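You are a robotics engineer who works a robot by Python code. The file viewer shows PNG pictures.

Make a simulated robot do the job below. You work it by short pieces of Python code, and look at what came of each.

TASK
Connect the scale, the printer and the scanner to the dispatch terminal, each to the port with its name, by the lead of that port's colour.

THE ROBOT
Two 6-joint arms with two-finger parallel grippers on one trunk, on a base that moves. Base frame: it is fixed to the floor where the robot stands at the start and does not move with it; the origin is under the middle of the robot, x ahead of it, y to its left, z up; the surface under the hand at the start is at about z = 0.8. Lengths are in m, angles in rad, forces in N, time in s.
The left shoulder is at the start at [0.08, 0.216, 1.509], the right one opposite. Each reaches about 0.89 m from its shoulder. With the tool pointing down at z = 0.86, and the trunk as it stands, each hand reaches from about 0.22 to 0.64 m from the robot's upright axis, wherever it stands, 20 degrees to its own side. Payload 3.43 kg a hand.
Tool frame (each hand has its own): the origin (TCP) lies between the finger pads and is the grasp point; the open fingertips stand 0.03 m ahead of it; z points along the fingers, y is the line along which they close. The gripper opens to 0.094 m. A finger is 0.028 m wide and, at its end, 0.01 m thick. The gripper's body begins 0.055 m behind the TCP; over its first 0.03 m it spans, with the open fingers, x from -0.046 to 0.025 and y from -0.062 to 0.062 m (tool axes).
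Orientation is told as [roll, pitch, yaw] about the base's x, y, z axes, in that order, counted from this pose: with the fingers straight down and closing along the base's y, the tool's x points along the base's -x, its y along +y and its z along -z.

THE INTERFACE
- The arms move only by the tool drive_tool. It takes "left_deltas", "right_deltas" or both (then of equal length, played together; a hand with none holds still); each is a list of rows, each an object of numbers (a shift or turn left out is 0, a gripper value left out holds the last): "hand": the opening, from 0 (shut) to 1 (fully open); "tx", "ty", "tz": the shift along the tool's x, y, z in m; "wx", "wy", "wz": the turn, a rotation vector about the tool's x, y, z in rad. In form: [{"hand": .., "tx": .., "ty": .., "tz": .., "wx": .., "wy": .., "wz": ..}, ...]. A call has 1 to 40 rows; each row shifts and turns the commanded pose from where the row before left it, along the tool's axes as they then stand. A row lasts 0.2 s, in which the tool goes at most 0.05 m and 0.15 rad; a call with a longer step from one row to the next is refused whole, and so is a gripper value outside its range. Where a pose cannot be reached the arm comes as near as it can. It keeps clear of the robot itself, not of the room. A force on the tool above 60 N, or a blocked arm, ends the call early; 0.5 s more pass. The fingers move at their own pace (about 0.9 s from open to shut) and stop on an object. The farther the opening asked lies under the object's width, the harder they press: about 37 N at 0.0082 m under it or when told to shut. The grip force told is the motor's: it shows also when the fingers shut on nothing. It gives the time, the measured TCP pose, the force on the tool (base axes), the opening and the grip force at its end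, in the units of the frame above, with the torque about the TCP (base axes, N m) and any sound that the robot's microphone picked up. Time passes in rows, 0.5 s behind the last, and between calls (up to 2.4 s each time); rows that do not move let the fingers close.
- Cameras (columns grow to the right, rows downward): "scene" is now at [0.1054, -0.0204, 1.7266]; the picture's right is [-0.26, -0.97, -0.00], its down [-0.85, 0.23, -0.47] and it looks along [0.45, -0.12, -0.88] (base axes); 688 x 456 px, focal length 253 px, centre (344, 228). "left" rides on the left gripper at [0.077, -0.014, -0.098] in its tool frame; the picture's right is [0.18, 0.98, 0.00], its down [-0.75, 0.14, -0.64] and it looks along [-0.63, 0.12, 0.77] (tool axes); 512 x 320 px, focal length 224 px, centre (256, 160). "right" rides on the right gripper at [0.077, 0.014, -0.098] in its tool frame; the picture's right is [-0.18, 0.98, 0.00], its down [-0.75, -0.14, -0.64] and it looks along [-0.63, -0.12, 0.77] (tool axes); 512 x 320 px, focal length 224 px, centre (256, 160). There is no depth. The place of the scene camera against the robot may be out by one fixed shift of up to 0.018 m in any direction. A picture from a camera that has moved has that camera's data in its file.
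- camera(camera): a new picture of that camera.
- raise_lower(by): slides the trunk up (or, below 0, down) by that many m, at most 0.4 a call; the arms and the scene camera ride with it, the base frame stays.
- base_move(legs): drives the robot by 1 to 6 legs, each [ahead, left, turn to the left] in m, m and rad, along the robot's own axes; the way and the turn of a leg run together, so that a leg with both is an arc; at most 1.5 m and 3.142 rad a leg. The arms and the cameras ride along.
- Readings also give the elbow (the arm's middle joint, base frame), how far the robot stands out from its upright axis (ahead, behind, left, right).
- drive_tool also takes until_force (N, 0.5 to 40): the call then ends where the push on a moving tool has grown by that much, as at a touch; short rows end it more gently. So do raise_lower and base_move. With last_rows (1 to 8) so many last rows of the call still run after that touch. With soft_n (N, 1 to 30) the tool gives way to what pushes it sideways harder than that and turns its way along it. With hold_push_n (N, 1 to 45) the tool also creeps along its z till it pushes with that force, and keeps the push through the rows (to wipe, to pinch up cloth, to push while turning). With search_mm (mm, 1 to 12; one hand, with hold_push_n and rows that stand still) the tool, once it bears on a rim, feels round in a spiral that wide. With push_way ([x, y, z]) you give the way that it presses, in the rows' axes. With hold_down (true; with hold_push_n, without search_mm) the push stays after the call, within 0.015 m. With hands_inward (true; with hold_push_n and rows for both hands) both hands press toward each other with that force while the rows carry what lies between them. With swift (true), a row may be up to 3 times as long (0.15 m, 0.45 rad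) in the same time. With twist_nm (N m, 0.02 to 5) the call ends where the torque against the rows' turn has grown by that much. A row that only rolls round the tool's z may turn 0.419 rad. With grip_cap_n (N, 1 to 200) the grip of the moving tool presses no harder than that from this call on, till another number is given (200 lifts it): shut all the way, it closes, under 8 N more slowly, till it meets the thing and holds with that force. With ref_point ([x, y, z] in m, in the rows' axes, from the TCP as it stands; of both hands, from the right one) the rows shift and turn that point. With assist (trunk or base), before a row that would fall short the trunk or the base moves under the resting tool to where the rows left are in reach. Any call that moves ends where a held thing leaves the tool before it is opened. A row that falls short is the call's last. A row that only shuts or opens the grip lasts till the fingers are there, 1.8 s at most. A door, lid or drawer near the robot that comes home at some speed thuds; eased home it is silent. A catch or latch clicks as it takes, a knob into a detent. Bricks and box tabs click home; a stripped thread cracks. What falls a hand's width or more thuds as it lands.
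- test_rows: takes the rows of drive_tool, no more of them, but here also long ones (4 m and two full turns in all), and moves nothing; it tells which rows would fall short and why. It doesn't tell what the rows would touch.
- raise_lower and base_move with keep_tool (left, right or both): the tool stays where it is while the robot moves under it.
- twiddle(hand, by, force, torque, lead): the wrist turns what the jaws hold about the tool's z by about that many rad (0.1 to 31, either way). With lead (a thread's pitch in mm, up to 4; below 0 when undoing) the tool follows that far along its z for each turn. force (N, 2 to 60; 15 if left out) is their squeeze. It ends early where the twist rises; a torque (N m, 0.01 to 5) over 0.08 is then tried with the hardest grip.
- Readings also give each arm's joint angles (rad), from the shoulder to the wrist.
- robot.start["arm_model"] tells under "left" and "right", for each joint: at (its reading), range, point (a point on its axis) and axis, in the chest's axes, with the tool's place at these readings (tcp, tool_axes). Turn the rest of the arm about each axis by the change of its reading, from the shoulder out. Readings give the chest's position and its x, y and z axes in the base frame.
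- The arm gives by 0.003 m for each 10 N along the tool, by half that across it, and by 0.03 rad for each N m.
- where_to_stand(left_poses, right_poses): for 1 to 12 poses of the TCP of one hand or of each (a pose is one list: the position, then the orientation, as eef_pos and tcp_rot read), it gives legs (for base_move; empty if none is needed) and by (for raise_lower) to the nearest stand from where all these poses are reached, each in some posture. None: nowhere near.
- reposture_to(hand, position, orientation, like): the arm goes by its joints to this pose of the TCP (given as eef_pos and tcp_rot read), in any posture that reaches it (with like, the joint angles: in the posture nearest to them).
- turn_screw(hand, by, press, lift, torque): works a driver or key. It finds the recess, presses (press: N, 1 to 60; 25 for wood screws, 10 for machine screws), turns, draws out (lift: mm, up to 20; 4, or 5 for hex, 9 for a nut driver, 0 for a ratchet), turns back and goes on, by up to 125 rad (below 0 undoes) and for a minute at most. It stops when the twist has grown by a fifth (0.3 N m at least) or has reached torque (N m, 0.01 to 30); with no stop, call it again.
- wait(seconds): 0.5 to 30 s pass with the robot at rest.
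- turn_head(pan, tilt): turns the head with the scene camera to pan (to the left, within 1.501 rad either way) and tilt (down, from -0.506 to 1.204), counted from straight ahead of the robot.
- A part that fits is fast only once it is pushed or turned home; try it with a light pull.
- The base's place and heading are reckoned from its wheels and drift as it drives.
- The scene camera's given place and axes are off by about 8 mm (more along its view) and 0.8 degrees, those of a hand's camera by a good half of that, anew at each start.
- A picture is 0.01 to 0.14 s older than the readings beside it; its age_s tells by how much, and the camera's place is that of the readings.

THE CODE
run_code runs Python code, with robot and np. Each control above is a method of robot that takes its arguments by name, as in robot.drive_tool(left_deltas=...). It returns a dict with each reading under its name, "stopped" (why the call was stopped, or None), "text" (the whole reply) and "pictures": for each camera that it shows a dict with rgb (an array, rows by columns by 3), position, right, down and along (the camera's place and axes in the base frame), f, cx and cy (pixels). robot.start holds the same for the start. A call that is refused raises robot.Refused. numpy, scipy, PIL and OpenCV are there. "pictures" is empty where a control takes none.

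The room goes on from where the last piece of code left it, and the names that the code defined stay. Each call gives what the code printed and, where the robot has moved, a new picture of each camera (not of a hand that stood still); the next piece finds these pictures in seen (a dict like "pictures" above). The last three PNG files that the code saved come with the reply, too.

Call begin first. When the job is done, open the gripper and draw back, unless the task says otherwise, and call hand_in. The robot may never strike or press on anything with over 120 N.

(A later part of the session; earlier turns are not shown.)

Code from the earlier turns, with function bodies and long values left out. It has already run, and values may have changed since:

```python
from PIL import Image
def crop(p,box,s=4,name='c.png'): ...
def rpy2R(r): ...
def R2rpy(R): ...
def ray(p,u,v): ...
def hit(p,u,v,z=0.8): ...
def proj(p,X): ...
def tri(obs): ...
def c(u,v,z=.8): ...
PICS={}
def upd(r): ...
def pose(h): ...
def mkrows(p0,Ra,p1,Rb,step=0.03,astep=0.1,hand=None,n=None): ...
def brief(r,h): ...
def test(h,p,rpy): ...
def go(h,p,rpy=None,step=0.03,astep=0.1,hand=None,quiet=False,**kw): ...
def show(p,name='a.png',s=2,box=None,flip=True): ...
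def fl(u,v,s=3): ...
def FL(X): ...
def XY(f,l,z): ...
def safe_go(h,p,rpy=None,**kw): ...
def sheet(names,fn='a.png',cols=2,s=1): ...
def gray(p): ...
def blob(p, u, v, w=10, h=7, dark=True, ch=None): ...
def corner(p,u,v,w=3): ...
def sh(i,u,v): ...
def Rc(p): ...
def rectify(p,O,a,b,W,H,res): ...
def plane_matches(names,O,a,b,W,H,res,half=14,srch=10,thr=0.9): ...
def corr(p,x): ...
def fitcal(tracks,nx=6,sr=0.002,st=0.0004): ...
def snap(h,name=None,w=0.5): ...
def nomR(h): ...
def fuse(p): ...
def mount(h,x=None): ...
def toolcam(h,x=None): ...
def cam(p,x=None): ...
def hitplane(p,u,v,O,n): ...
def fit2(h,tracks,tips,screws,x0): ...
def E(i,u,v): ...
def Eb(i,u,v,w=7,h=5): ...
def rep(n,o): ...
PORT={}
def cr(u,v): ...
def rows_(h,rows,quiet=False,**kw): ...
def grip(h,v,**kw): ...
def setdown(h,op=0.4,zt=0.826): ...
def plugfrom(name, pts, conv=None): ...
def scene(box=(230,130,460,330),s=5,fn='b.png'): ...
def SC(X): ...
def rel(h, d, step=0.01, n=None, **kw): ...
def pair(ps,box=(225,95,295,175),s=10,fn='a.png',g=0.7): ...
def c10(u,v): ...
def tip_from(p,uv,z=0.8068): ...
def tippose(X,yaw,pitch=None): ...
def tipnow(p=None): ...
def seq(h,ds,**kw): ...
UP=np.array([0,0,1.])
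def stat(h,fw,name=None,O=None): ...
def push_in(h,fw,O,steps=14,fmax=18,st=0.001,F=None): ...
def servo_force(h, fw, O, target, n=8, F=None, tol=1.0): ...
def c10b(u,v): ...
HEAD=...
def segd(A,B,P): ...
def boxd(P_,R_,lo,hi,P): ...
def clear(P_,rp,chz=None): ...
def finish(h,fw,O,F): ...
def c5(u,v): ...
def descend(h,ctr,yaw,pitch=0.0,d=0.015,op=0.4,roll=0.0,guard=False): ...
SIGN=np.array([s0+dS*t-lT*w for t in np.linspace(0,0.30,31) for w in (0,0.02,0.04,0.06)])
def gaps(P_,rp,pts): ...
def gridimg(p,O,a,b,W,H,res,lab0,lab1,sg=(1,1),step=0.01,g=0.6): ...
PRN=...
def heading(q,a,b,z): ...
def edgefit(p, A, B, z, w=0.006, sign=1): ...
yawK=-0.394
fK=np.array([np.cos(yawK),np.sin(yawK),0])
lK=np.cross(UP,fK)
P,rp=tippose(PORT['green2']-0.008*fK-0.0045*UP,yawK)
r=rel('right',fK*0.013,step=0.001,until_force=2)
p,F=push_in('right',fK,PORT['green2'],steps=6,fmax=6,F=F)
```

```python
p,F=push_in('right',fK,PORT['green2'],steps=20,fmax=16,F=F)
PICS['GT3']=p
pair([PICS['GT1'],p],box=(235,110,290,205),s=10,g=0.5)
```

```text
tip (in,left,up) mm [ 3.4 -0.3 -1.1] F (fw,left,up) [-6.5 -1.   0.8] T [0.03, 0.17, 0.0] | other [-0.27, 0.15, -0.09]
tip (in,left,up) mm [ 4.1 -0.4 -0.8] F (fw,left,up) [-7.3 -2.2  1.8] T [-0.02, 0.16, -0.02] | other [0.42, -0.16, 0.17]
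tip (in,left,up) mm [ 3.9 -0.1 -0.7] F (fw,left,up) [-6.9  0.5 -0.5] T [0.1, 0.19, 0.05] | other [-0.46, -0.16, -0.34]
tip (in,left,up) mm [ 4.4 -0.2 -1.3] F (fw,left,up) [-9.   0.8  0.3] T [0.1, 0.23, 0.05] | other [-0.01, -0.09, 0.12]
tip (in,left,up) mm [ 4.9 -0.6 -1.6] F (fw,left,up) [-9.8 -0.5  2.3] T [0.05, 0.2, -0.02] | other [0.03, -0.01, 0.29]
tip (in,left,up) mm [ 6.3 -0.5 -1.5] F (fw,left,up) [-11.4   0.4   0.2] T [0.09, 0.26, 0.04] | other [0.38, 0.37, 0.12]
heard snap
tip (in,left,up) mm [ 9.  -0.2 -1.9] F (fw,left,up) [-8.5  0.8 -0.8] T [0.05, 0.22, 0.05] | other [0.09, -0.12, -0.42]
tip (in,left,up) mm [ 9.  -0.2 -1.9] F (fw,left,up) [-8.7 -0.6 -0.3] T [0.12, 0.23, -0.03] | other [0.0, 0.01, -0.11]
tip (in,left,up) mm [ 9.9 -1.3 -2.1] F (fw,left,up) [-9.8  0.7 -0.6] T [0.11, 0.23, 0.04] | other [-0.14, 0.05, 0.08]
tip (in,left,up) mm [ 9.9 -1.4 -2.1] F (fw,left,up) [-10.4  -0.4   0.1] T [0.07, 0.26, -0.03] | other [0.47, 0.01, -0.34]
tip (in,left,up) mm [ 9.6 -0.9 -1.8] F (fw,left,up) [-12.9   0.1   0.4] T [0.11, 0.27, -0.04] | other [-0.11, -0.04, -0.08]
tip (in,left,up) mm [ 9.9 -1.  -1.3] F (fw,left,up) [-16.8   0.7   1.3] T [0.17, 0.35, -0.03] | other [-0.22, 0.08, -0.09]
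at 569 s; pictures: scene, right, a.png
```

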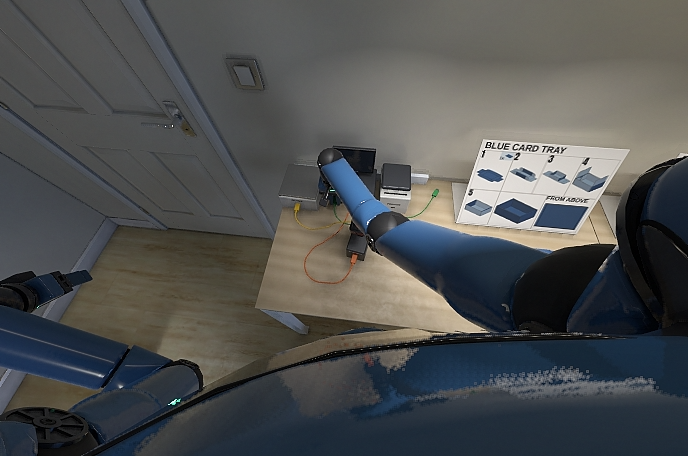

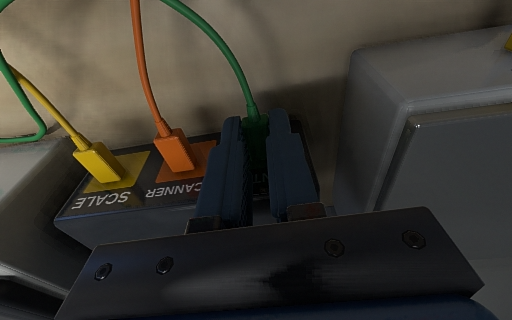

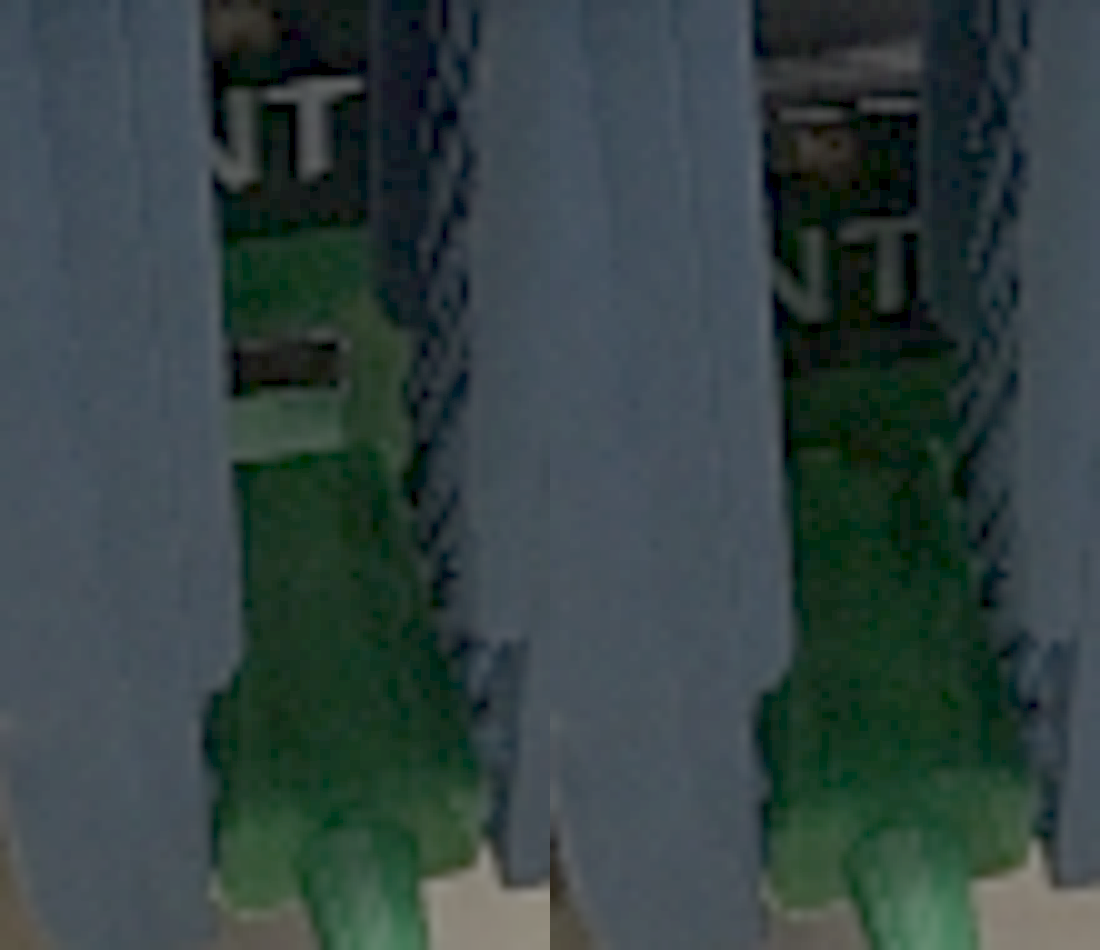

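```python
finish('right',fK,PORT['green2'],F)
rel('right',-0.015*fK+0.055*UP,step=0.01,until_force=3)
p=snap('right','GT4');show(p,'c.png',6,(100,60,340,220))
for P,rp in [(XY(0.68,0.25,0.97),[0,-0.15,-0.39]),(XY(0.675,0.12,0.97),[0,-0.15,-0.39]),(XY(0.675,-0.03,0.965),[0,-0.2,-0.5]),(XY(0.735,-0.085,0.895),[0,-0.05,-0.85])]:
    print(clear(P,rp),gaps(P,rp,HEAD),gaps(P,rp,PRN),gaps(P,rp,SIGN))
    if safe_go('right',P,rp,step=0.02,hand=0.42) is None: break
p=snap('right','G2f');show(p,'a.png',6,(160,20,400,180));scene(box=(230,130,480,330));
```

```text
-- light pull
tip (in,left,up) mm [10.5 -1.1 -1.2] F (fw,left,up) [-11.   -0.3   0.2] T [0.14, 0.25, -0.07] | other [0.02, -0.19, -0.28]
tip (in,left,up) mm [10.5 -1.2 -1.2] F (fw,left,up) [-8.5 -0.5 -2.5] T [0.11, 0.25, -0.02] | other [-0.07, 0.08, 0.3]
tip (in,left,up) mm [ 9.8 -1.  -1.9] F (fw,left,up) [-5.2 -0.7 -1.7] T [0.09, 0.17, -0.02] | other [-0.04, -0.23, 0.19]
tip (in,left,up) mm [ 9.9 -1.2 -1. ] F (fw,left,up) [-1.2 -0.  -1.9] T [0.0, 0.06, -0.06] | other [-0.08, 0.05, -0.21]
tip (in,left,up) mm [10.  -1.2 -1.3] F (fw,left,up) [ 3.5 -0.8 -0.2] T [-0.05, -0.03, -0.05] | other [0.45, -0.2, 0.19]
tip (in,left,up) mm [10.2 -1.6 -1.9] F (fw,left,up) [ 3.3  0.9 -0.3] T [0.01, -0.05, 0.01] | other [-0.01, 0.06, -0.16]
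tip (in,left,up) mm [10.3 -1.6 -1.8] F (fw,left,up) [ 1.8 -0.2  0.2] T [0.01, -0.09, 0.0] | other [-0.35, -0.06, 0.09]
-- press
tip (in,left,up) mm [10.3 -1.1 -1.2] F (fw,left,up) [ 0.7 -0.3  1.9] T [0.0, -0.05, -0.02] | other [0.02, 0.18, 0.29]
tip (in,left,up) mm [10.1 -1.  -1.9] F (fw,left,up) [-4.7 -1.2  1.5] T [0.01, 0.05, -0.03] | other [-0.06, -0.66, -0.03]
tip (in,left,up) mm [10.2 -0.8 -1. ] F (fw,left,up) [-6.3 -1.2  1.8] T [0.03, 0.1, -0.06] | other [-0.12, 0.24, -0.19]
tip (in,left,up) mm [10.6 -0.8 -1.6] F (fw,left,up) [-10.4   1.5   2.3] T [0.14, 0.2, -0.01] | other [-0.14, -0.24, 0.01]
tip (in,left,up) mm [10.6 -0.7 -1.8] F (fw,left,up) [-11.5   1.    0.2] T [0.12, 0.24, -0.02] | other [0.05, 0.07, -0.13]
tip (in,left,up) mm [10.5 -0.7 -1.8] F (fw,left,up) [-11.8   1.2   0.7] T [0.14, 0.29, -0.03] | other [0.16, -0.26, -0.21]
-- ease
tip (in,left,up) mm [10.4 -0.8 -1.6] F (fw,left,up) [-5.8  1.7 -0.6] T [0.1, 0.16, -0.05] | other [0.16, -0.02, 0.15]
tip (in,left,up) mm [ 9.6 -1.4 -1.5] F (fw,left,up) [-3.8  1.7 -0.6] T [0.08, 0.12, -0.03] | other [0.01, -0.01, 0.34]
tip (in,left,up) mm [ 9.6 -1.4 -1.5] F (fw,left,up) [-3.7  1.7 -0.7] T [0.11, 0.08, -0.03] | other [-0.06, 0.22, 0.16]
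tip (in,left,up) mm [10.2 -0.8 -1.2] F (fw,left,up) [-2.3  0.1 -1.7] T [0.05, 0.08, -0.01] | other [0.18, 0.49, 0.24]
tip (in,left,up) mm [10.2 -0.9 -1.2] F (fw,left,up) [-2.5 -0.4 -1.4] T [0.04, 0.1, -0.04] | other [0.52, -0.1, -0.04]
t 587.3 right pos [0.7593, -0.0192, 0.8669] rot [-0.002, -0.085, -0.394] F [-0.3, 0.1, -1.0] T [-0.02, 0.01, 0.03] open 0.0329 grip 0.1 stop None
t 588.4 right pos [0.7536, -0.0187, 0.8788] rot [-0.002, -0.085, -0.395] F [-0.1, 0.3, 0.0] T [0.02, 0.01, -0.02] open 0.0329 grip 0.1 stop None
t 591.1 right pos [0.7393, -0.0116, 0.934] rot [-0.004, -0.085, -0.395] F [-0.3, -0.2, -0.2] T [0.02, -0.02, 0.03] open 0.0329 grip 0.0 stop None
D 0.558 elbow [ 0.3852 -0.0774  1.1078] forearm gap 0.103 camera gap 0.077 body gap 0.062 [0.077 0.068 0.103 0.091 0.079] [0.22  0.152 0.168 0.2   0.118] [0.465 0.406 0.426 0.421 0.41 ]
t 592.7 right pos [0.7274, -0.0241, 0.9699] rot [-0.001, -0.145, -0.388] F [0.5, 0.4, -0.1] T [0.0, 0.01, -0.02] open 0.04 grip 0.0 stop None
D 0.501 elbow [ 0.3317 -0.1191  1.0813] forearm gap 0.107 camera gap 0.054 body gap 0.059 [0.054 0.064 0.097 0.088 0.072] [0.172 0.115 0.114 0.169 0.042] [0.348 0.282 0.3   0.3   0.283]
t 594.6 right pos [0.6693, -0.1427, 0.9702] rot [0.004, -0.153, -0.387] F [-0.6, 0.1, 0.1] T [-0.03, -0.01, 0.0] open 0.04 grip 0.1 stop None
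D 0.474 elbow [ 0.2909 -0.1473  1.0703] forearm gap 0.168 camera gap 0.126 body gap 0.129 [0.117 0.135 0.172 0.147 0.152] [0.165 0.11  0.111 0.165 0.036] [0.232 0.151 0.16  0.176 0.137]
t 596.5 right pos [0.6139, -0.2814, 0.966] rot [-0.005, -0.199, -0.498] F [-0.2, 0.1, 0.6] T [-0.02, 0.03, -0.06] open 0.04 grip 0.0 stop None
D 0.589 elbow [ 0.3569 -0.1942  1.1005] forearm gap 0.176 camera gap 0.158 body gap 0.212 [0.153 0.218 0.254 0.214 0.237] [0.076 0.042 0.071 0.091 0.044] [0.137 0.057 0.067 0.069 0.068]
t 598.2 right pos [0.6462, -0.3571, 0.8949] rot [0.003, -0.052, -0.855] F [-0.8, 0.2, -0.3] T [-0.01, 0.0, 0.02] open 0.04 grip 0.1 stop None
at 599 s; pictures: scene, right, c.png, a.png, b.png
```

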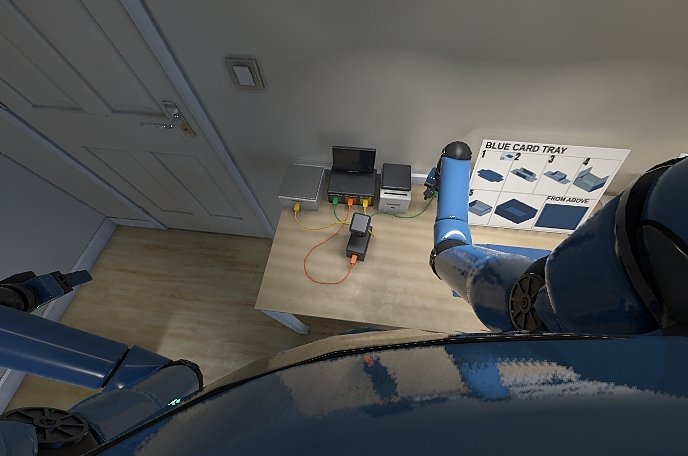

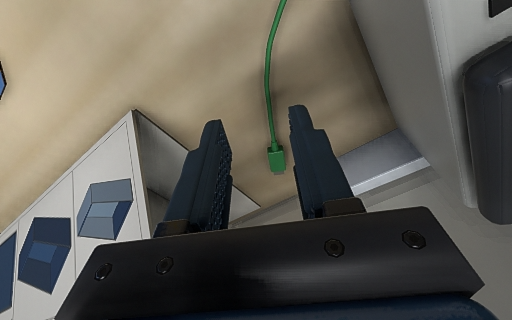

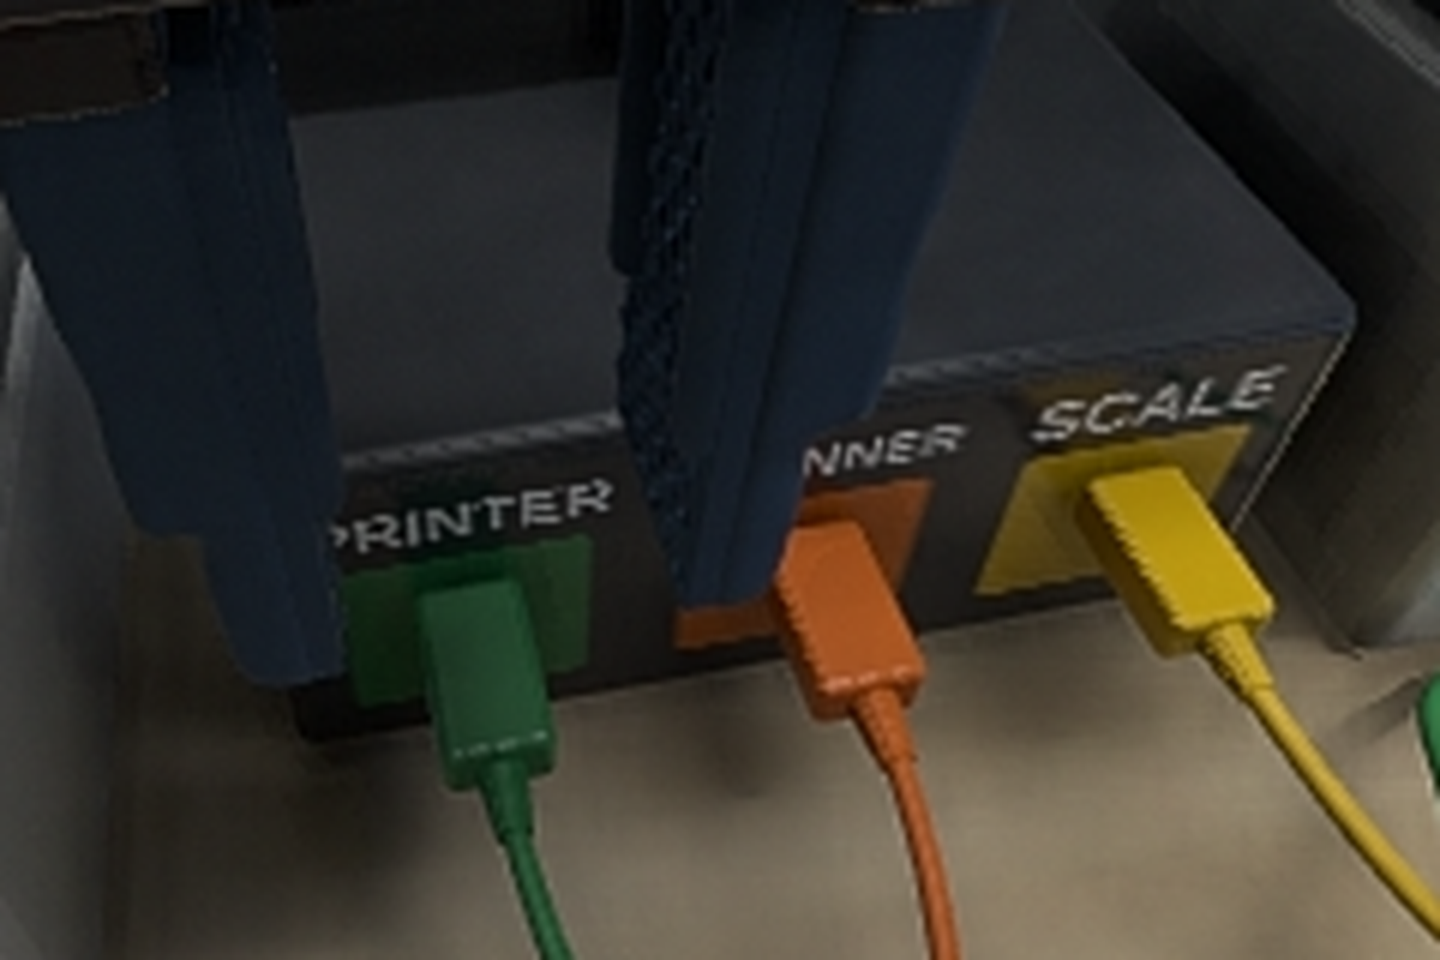

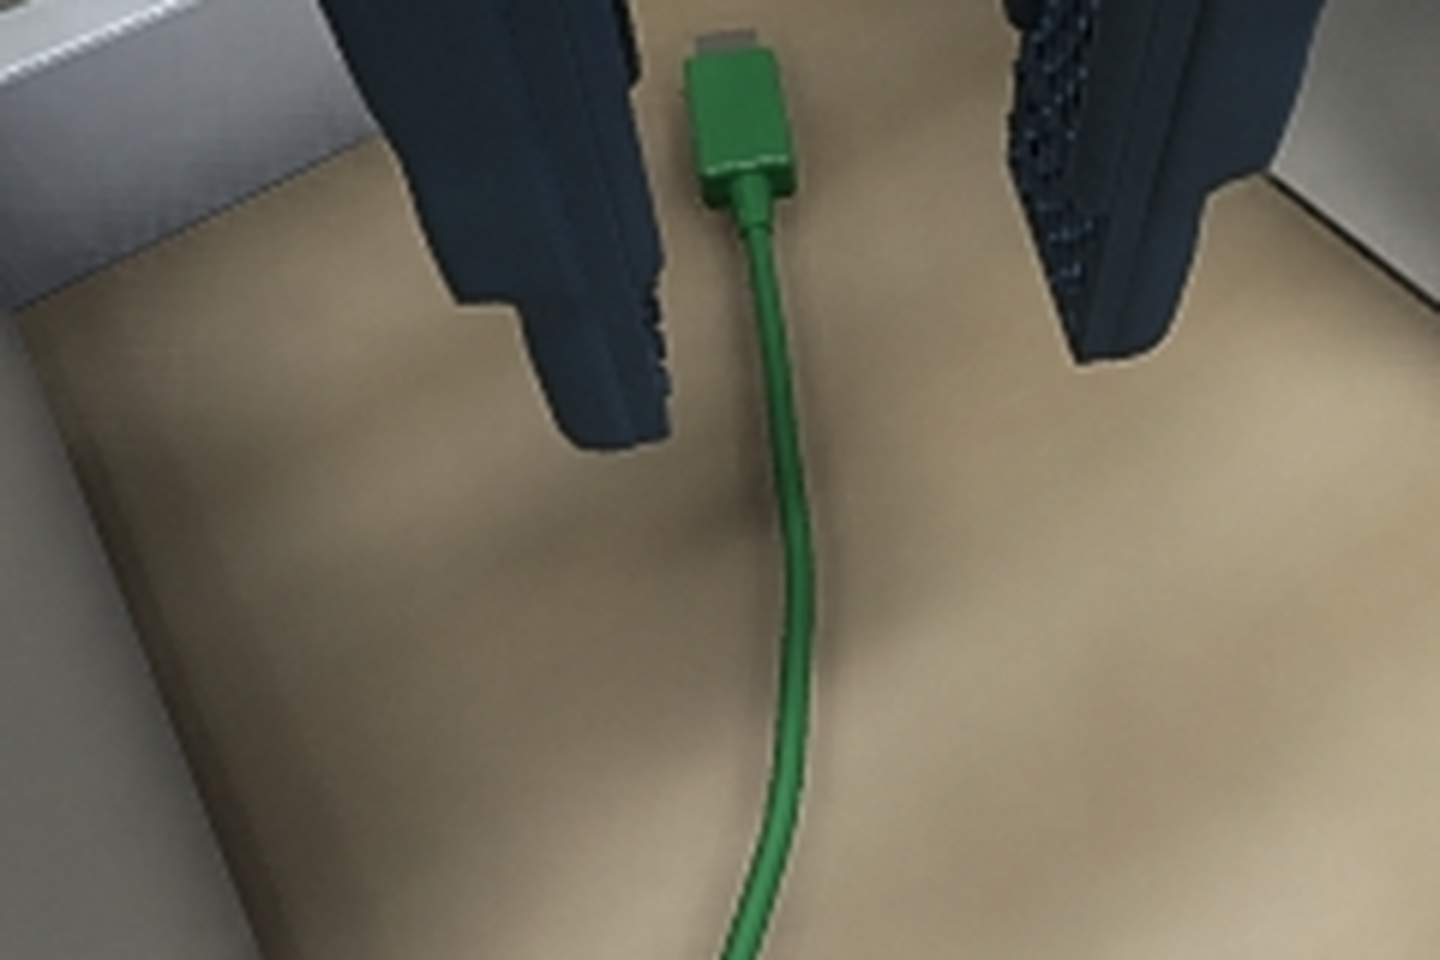

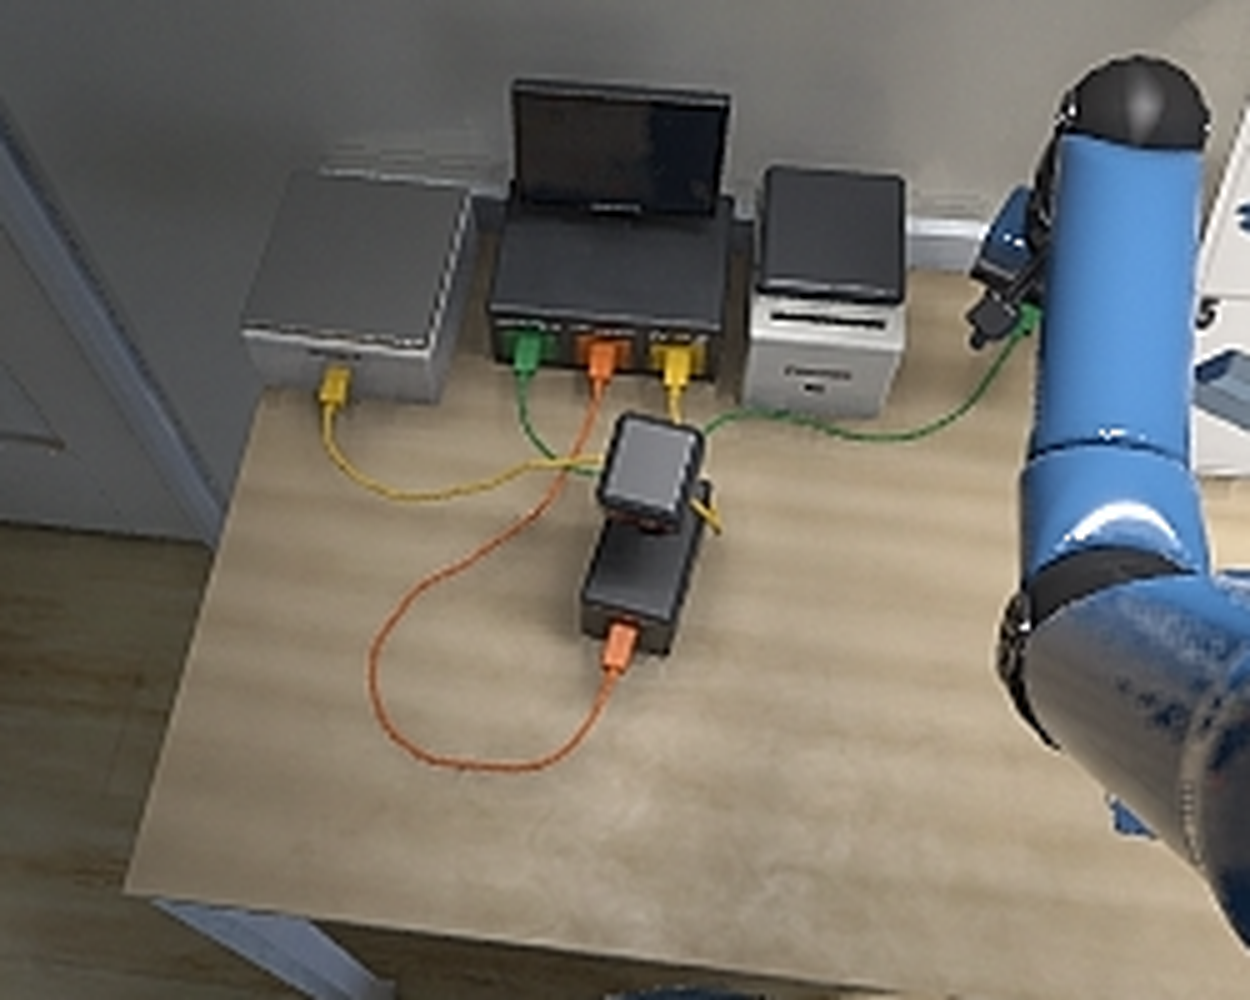

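```python
ctr,yaw=plugfrom('G2f',[(686,56),(775,48),(700,170),(793,158)])
print(ctr,FL(ctr),yaw)
show(PICS['G2f'],'g2f.png',2)
```

```text
ctr [ 0.7082 -0.4181  0.809 ] [ 0.8134 -0.1215  0.809 ] yaw -0.8794451002983947 len 0.028027644056897286 wid 0.016536895988588637 0.016032746115374447
[ 0.7082 -0.4181  0.809 ] [ 0.8134 -0.1215  0.809 ] -0.8794451002983947
at 599 s; pictures: g2f.png
```

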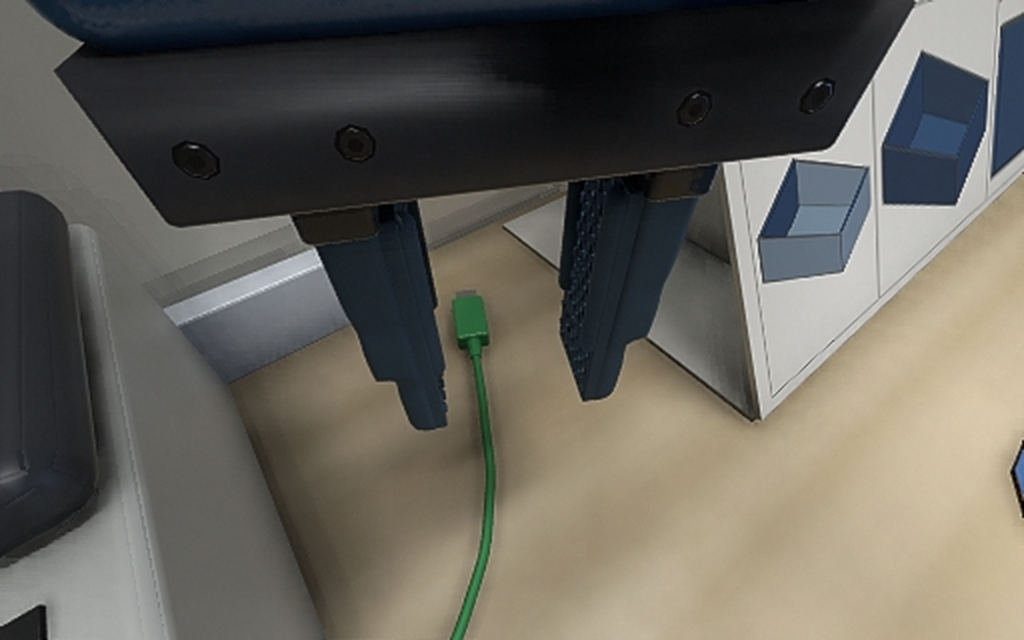

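```python
def Tfor(ctr,yaw,pitch=-0.08,d=0.0195,op=0.4,roll=0.0):
    rp=[roll,pitch,yaw];R=rpy2R(rp);fw=np.array([np.cos(yaw),np.sin(yaw),0])
    zt=0.8+0.03*np.cos(pitch)+0.0135*abs(np.sin(pitch))+(op*0.047+0.008)*abs(roll)
    s=(zt-0.8045)/np.cos(pitch)
    return np.array([ctr[0],ctr[1],0.8045])+fw*(0.015-d)-R[:,2]*s,rp
S_=np.array([FL(x) for x in SIGN]);print('sign',S_.min(0),S_.max(0),len(S_))
for pitch in(-0.08,-0.15,-0.25):
    T,rp=Tfor(ctr,yaw,pitch)
    print(pitch,T,FL(T),gaps(T,rp,SIGN),gaps(T,rp,PRN),clear(T,rp),clear(T+[0,0,0.045],rp))
    R=rpy2R(rp)
    cs=np.array([FL(T+R@np.array([x,y,z])) for x in(-0.046,0.025) for y in(-0.062,0.062) for z in(-0.055,-0.085)])
    print('  body f max',cs[:,0].max(),'l',cs[:,1].min(),cs[:,1].max(),'z',cs[:,2].min(), test('right',T,rp))
scene(box=(230,100,520,330))
```

```text
sign [ 0.6835 -0.2569  0.802 ] [ 0.8215 -0.1892  1.0682] 124
-0.08 [ 0.704 -0.413  0.831] [ 0.8076 -0.1184  0.831 ] [0.087 0.042 0.064 0.032 0.067] [0.028 0.057 0.092 0.066 0.076] D 0.684 elbow [ 0.4467 -0.255   1.1866] forearm gap 0.213 camera gap 0.219 body gap 0.281 D 0.659 elbow [ 0.4224 -0.2407  1.1573] forearm gap 0.207 camera gap 0.221 body gap 0.284
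  body f max 0.8735023566738216 l -0.19260932230043482 -0.048738029467819244 z 0.8838091260550772 every row is in reach
-0.15 [ 0.7028 -0.4115  0.8317] [ 0.8058 -0.1174  0.8317] [0.091 0.041 0.064 0.037 0.067] [0.023 0.054 0.088 0.061 0.074] D 0.672 elbow [ 0.4232 -0.2383  1.1569] forearm gap 0.195 camera gap 0.209 body gap 0.270 D 0.647 elbow [ 0.4075 -0.2293  1.1412] forearm gap 0.196 camera gap 0.212 body gap 0.274
  body f max 0.8680643064274784 l -0.18967760688329888 -0.04508713016011373 z 0.8823270031011172 every row is in reach
-0.25 [ 0.7008 -0.4091  0.8324] [ 0.8032 -0.116   0.8324] [0.095 0.041 0.063 0.043 0.067] [0.015 0.049 0.083 0.053 0.07 ] D 0.656 elbow [ 0.3994 -0.2207  1.1324] forearm gap 0.179 camera gap 0.196 body gap 0.254 D 0.630 elbow [ 0.3882 -0.2145  1.1233] forearm gap 0.183 camera gap 0.197 body gap 0.258
  body f max 0.859860902620244 l -0.18525505756411353 -0.0399389993142551 z 0.8795124103139779 every row is in reach
at 599 s; pictures: scene, b.png
```

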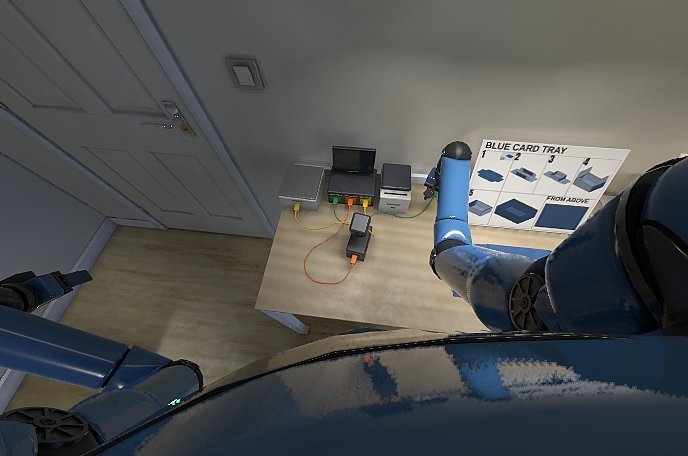

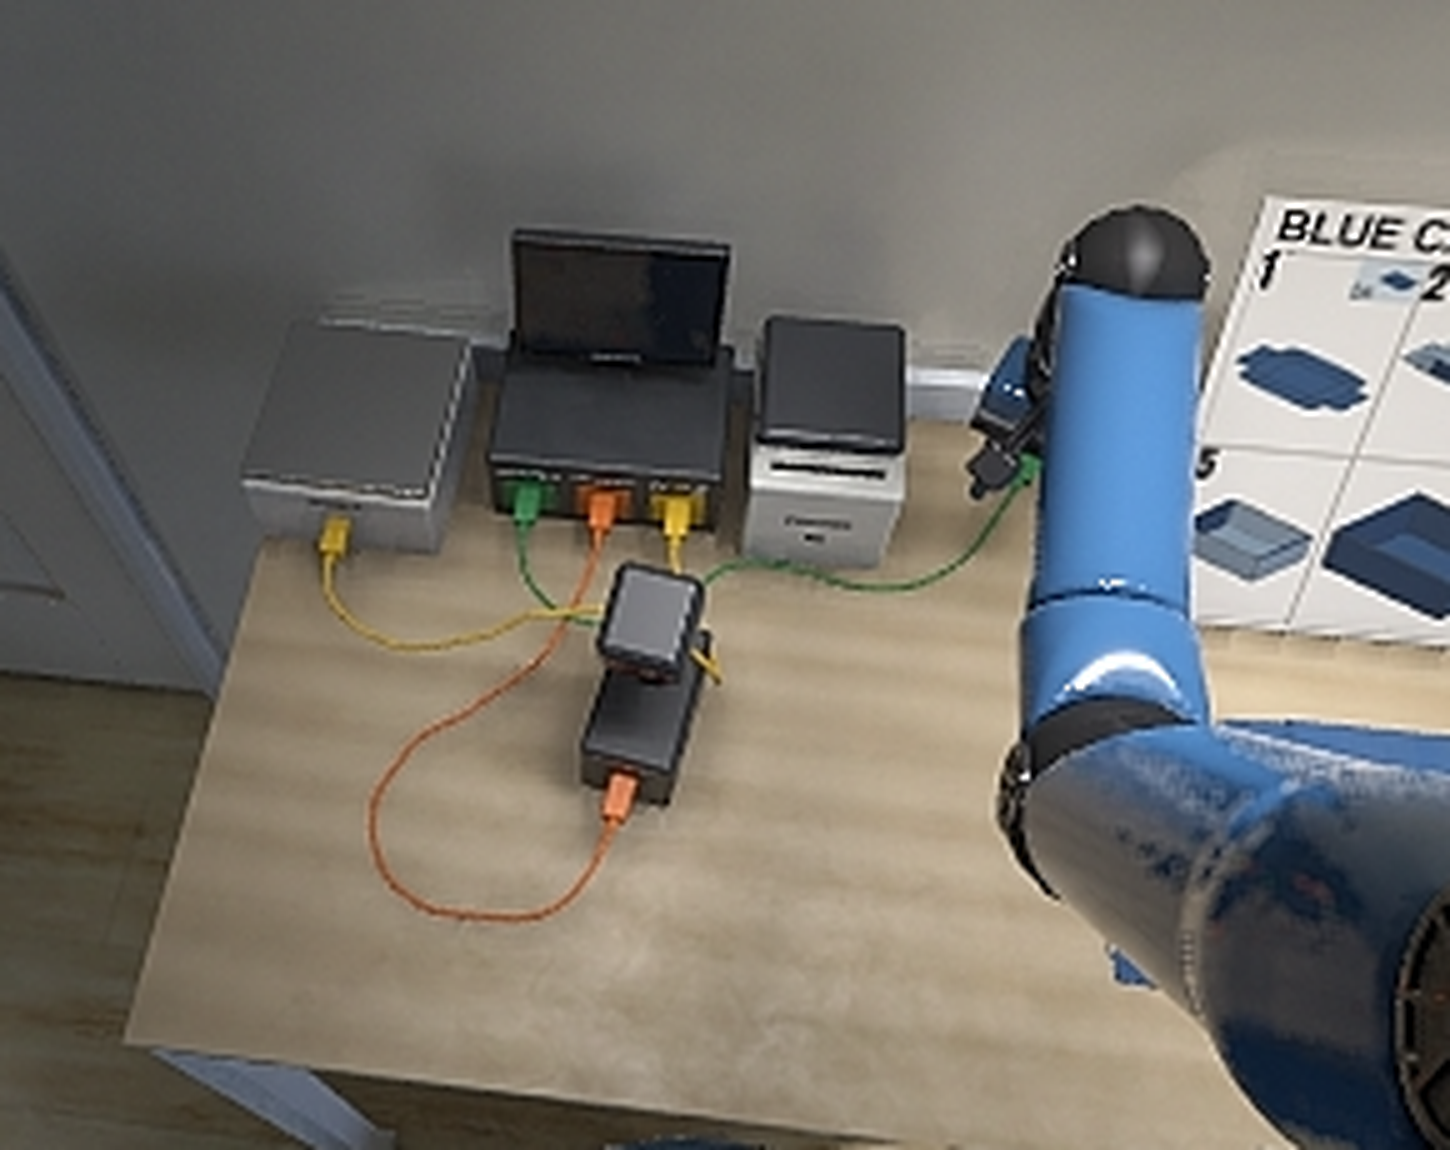

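```python
upd(robot.raise_lower(by=-0.025,keep_tool='right'))
T,rp=Tfor(ctr,yaw,-0.08)
print(clear(T,rp))
r=safe_go('right',T+[0,0,0.028],rp,step=0.005,until_force=2.5,hand=0.4)
p=snap('right','G2g')
im=Image.fromarray(p['rgb']).crop((160,20,400,180)).resize((1440,960),Image.BICUBIC).rotate(180);im.save('a.png')
```

```text
D 0.671 elbow [ 0.4306 -0.2451  1.1435] forearm gap 0.196 camera gap 0.219 body gap 0.281
t 603.8 right pos [0.7036, -0.4126, 0.8599] rot [0.002, -0.076, -0.879] F [-0.9, -0.2, 0.8] T [-0.01, -0.03, 0.01] open 0.0377 grip 0.1 stop None
at 604 s; pictures: scene, right, left, a.png
```

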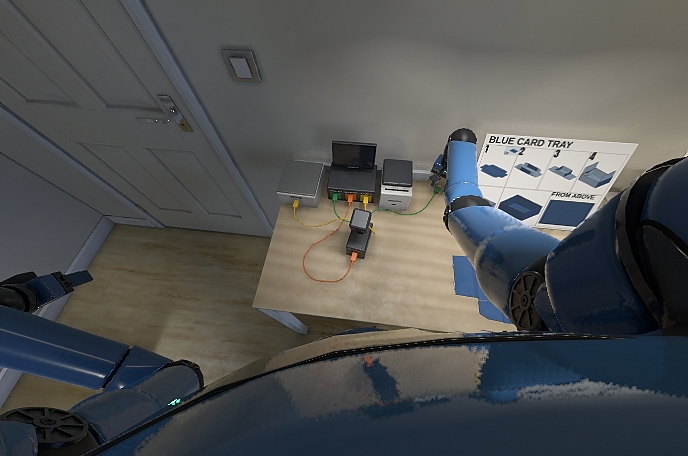

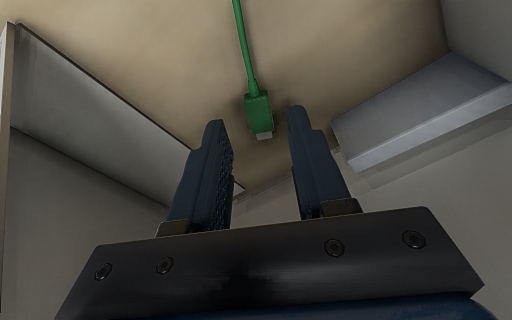

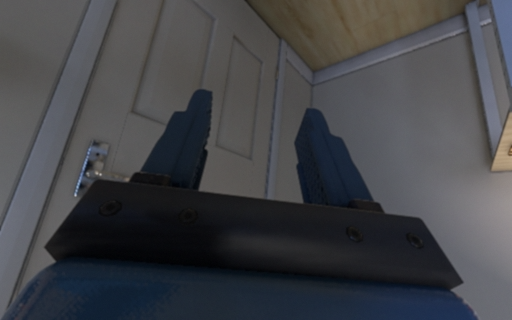

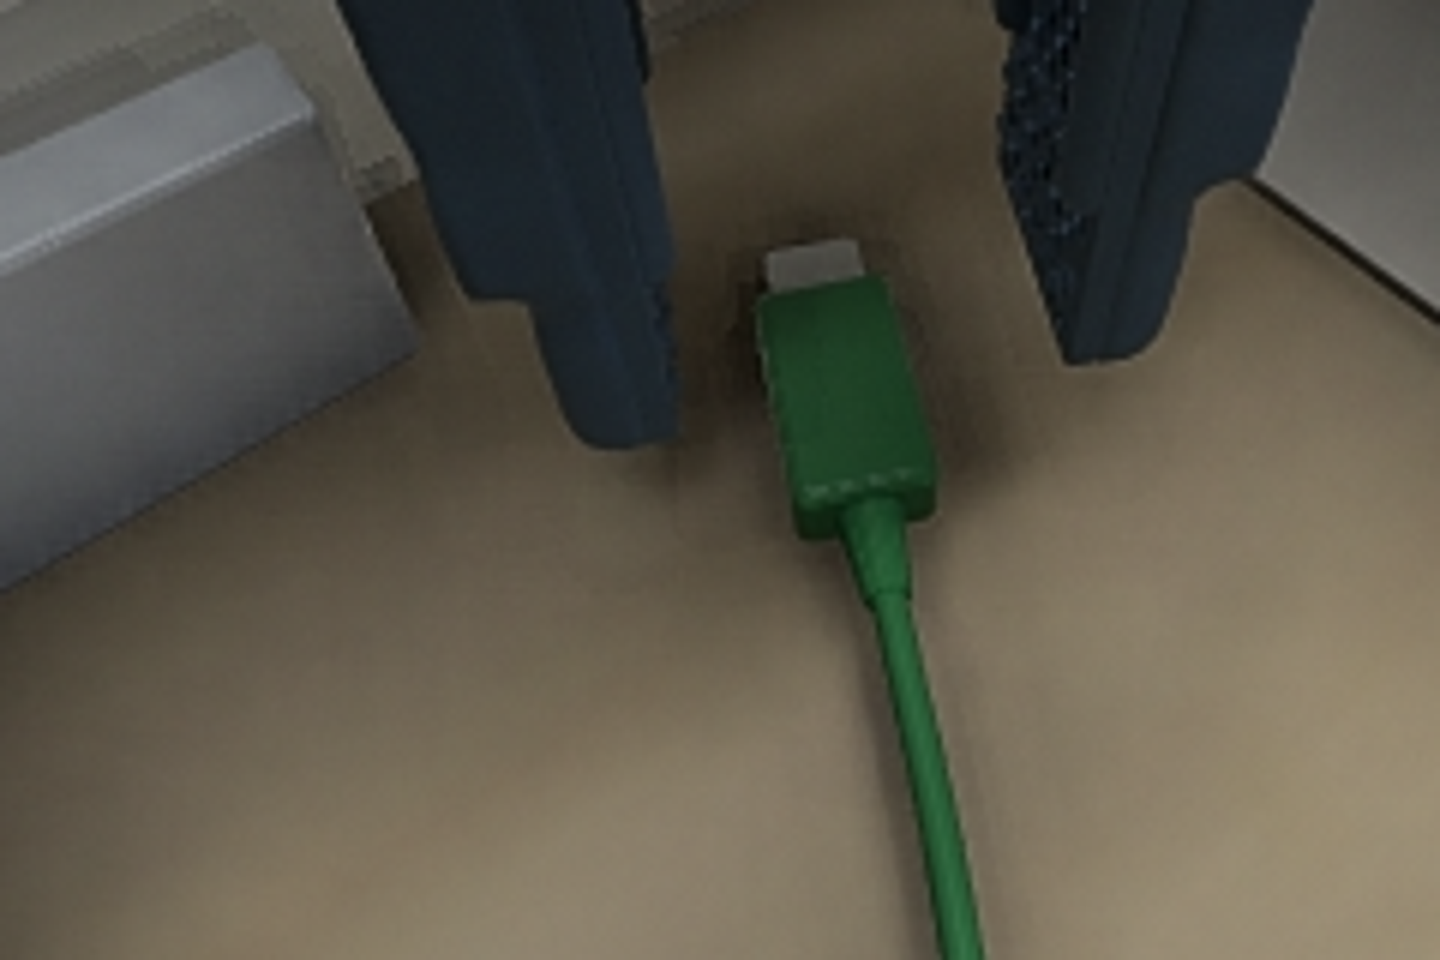

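```python
ctr,yaw=plugfrom('G2g',[(757,296),(886,273),(795,499),(937,475)])
T=descend('right',ctr,yaw,pitch=-0.08,d=0.0195,guard=False)
p=snap('right','G2h')
im=Image.fromarray(p['rgb']).crop((160,20,400,180)).resize((1440,960),Image.BICUBIC).rotate(180);im.save('a.png')
```

```text
ctr [ 0.7082 -0.4165  0.809 ] [ 0.8128 -0.12    0.809 ] yaw -0.8760298961569454 len 0.028749356359595534 wid 0.01652317753155334 0.016033042833102116
t 607.8 right pos [0.7049, -0.4114, 0.8308] rot [0.005, -0.081, -0.876] F [0.3, 0.9, 0.7] T [-0.02, 0.06, -0.01] open 0.0377 grip 0.1 stop stopped in row 8 (right hand): the force on the tool changed by as much as was asked; the commanded pose now lies on the row's line, as far along as the tool got
target [ 0.704  -0.4114  0.831 ]
at 608 s; pictures: scene, right, a.png
```

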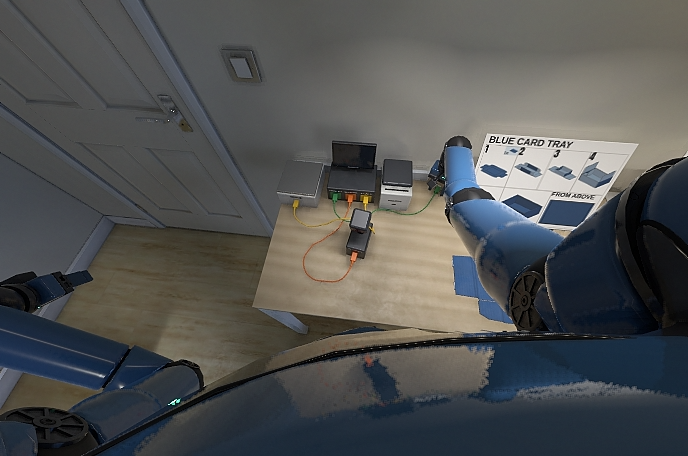

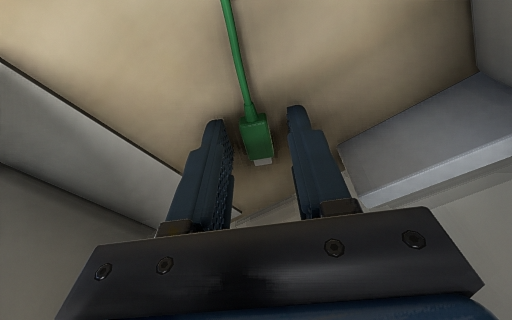

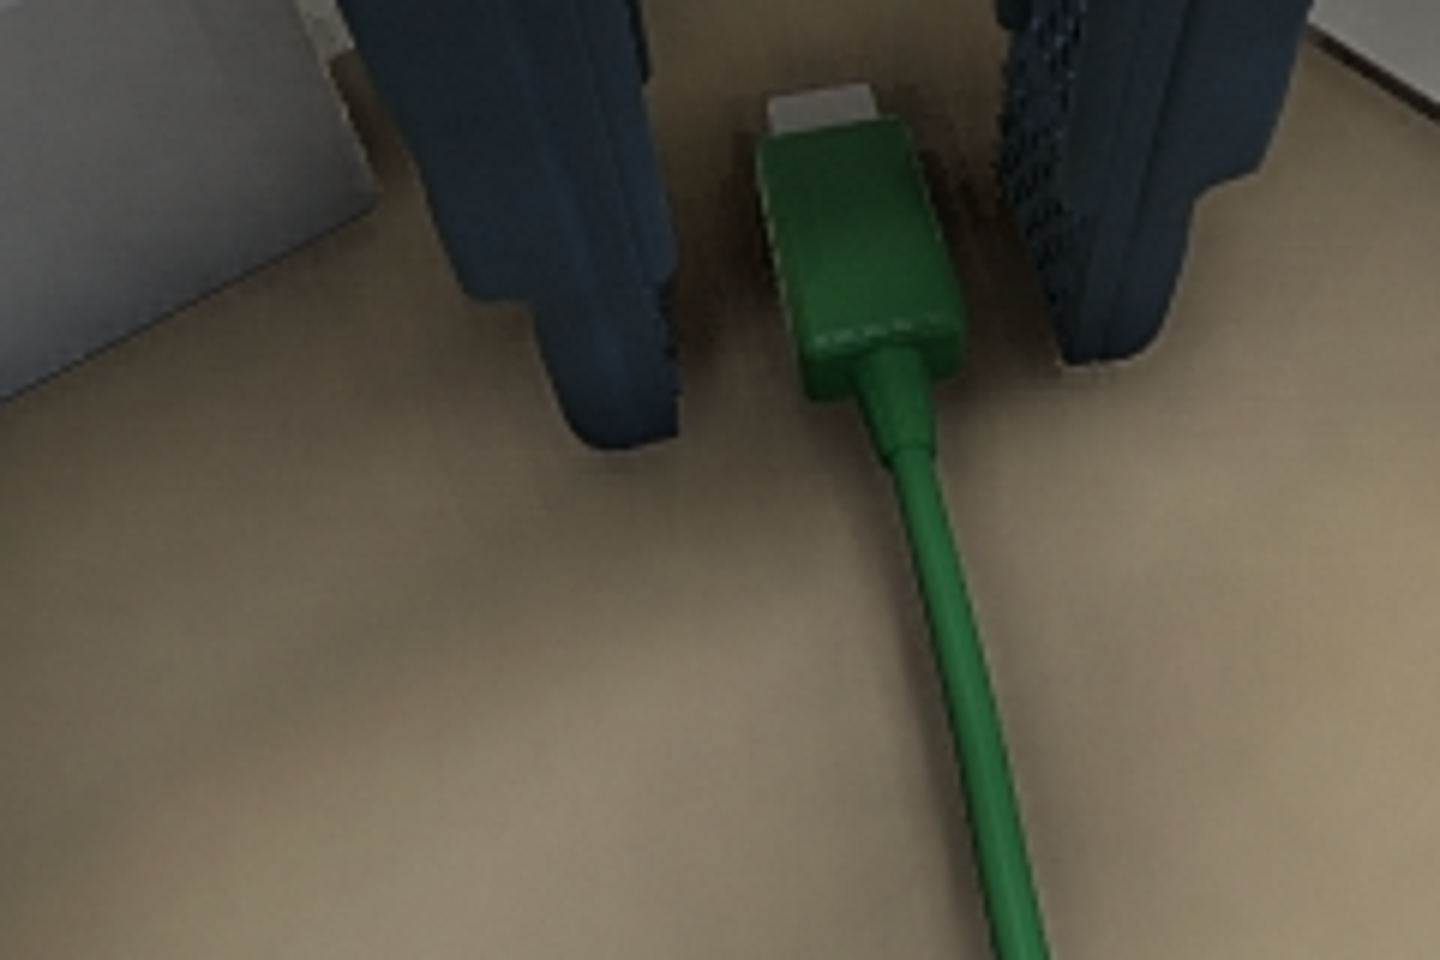

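```python
rel('right',[0,0,0.0006])
grip('right',0.0,grip_cap_n=200)
pa=snap('right','G2i')
fwg=np.array([np.cos(yaw),np.sin(yaw),0])
rel('right',np.array([0,0,0.04])-0.015*fwg,step=0.008)
pb=snap('right','G2j')
pair([pa,pb],box=(225,105,295,185))
```

```text
t 608.9 right pos [0.7044, -0.4115, 0.8319] rot [0.005, -0.081, -0.876] F [-0.4, 0.4, 0.4] T [-0.01, -0.01, 0.0] open 0.0377 grip 0.2 stop None
t 609.9 right pos [0.7048, -0.4114, 0.833] rot [0.005, -0.081, -0.876] F [-0.2, -0.4, -0.3] T [-0.02, 0.03, 0.03] open 0.0158 grip 36.5 stop None
t 612.1 right pos [0.6955, -0.3994, 0.8734] rot [0.005, -0.081, -0.875] F [0.5, -0.3, -0.5] T [-0.01, -0.02, -0.04] open 0.0158 grip 36.9 stop None
at 613 s; pictures: scene, right, a.png
```

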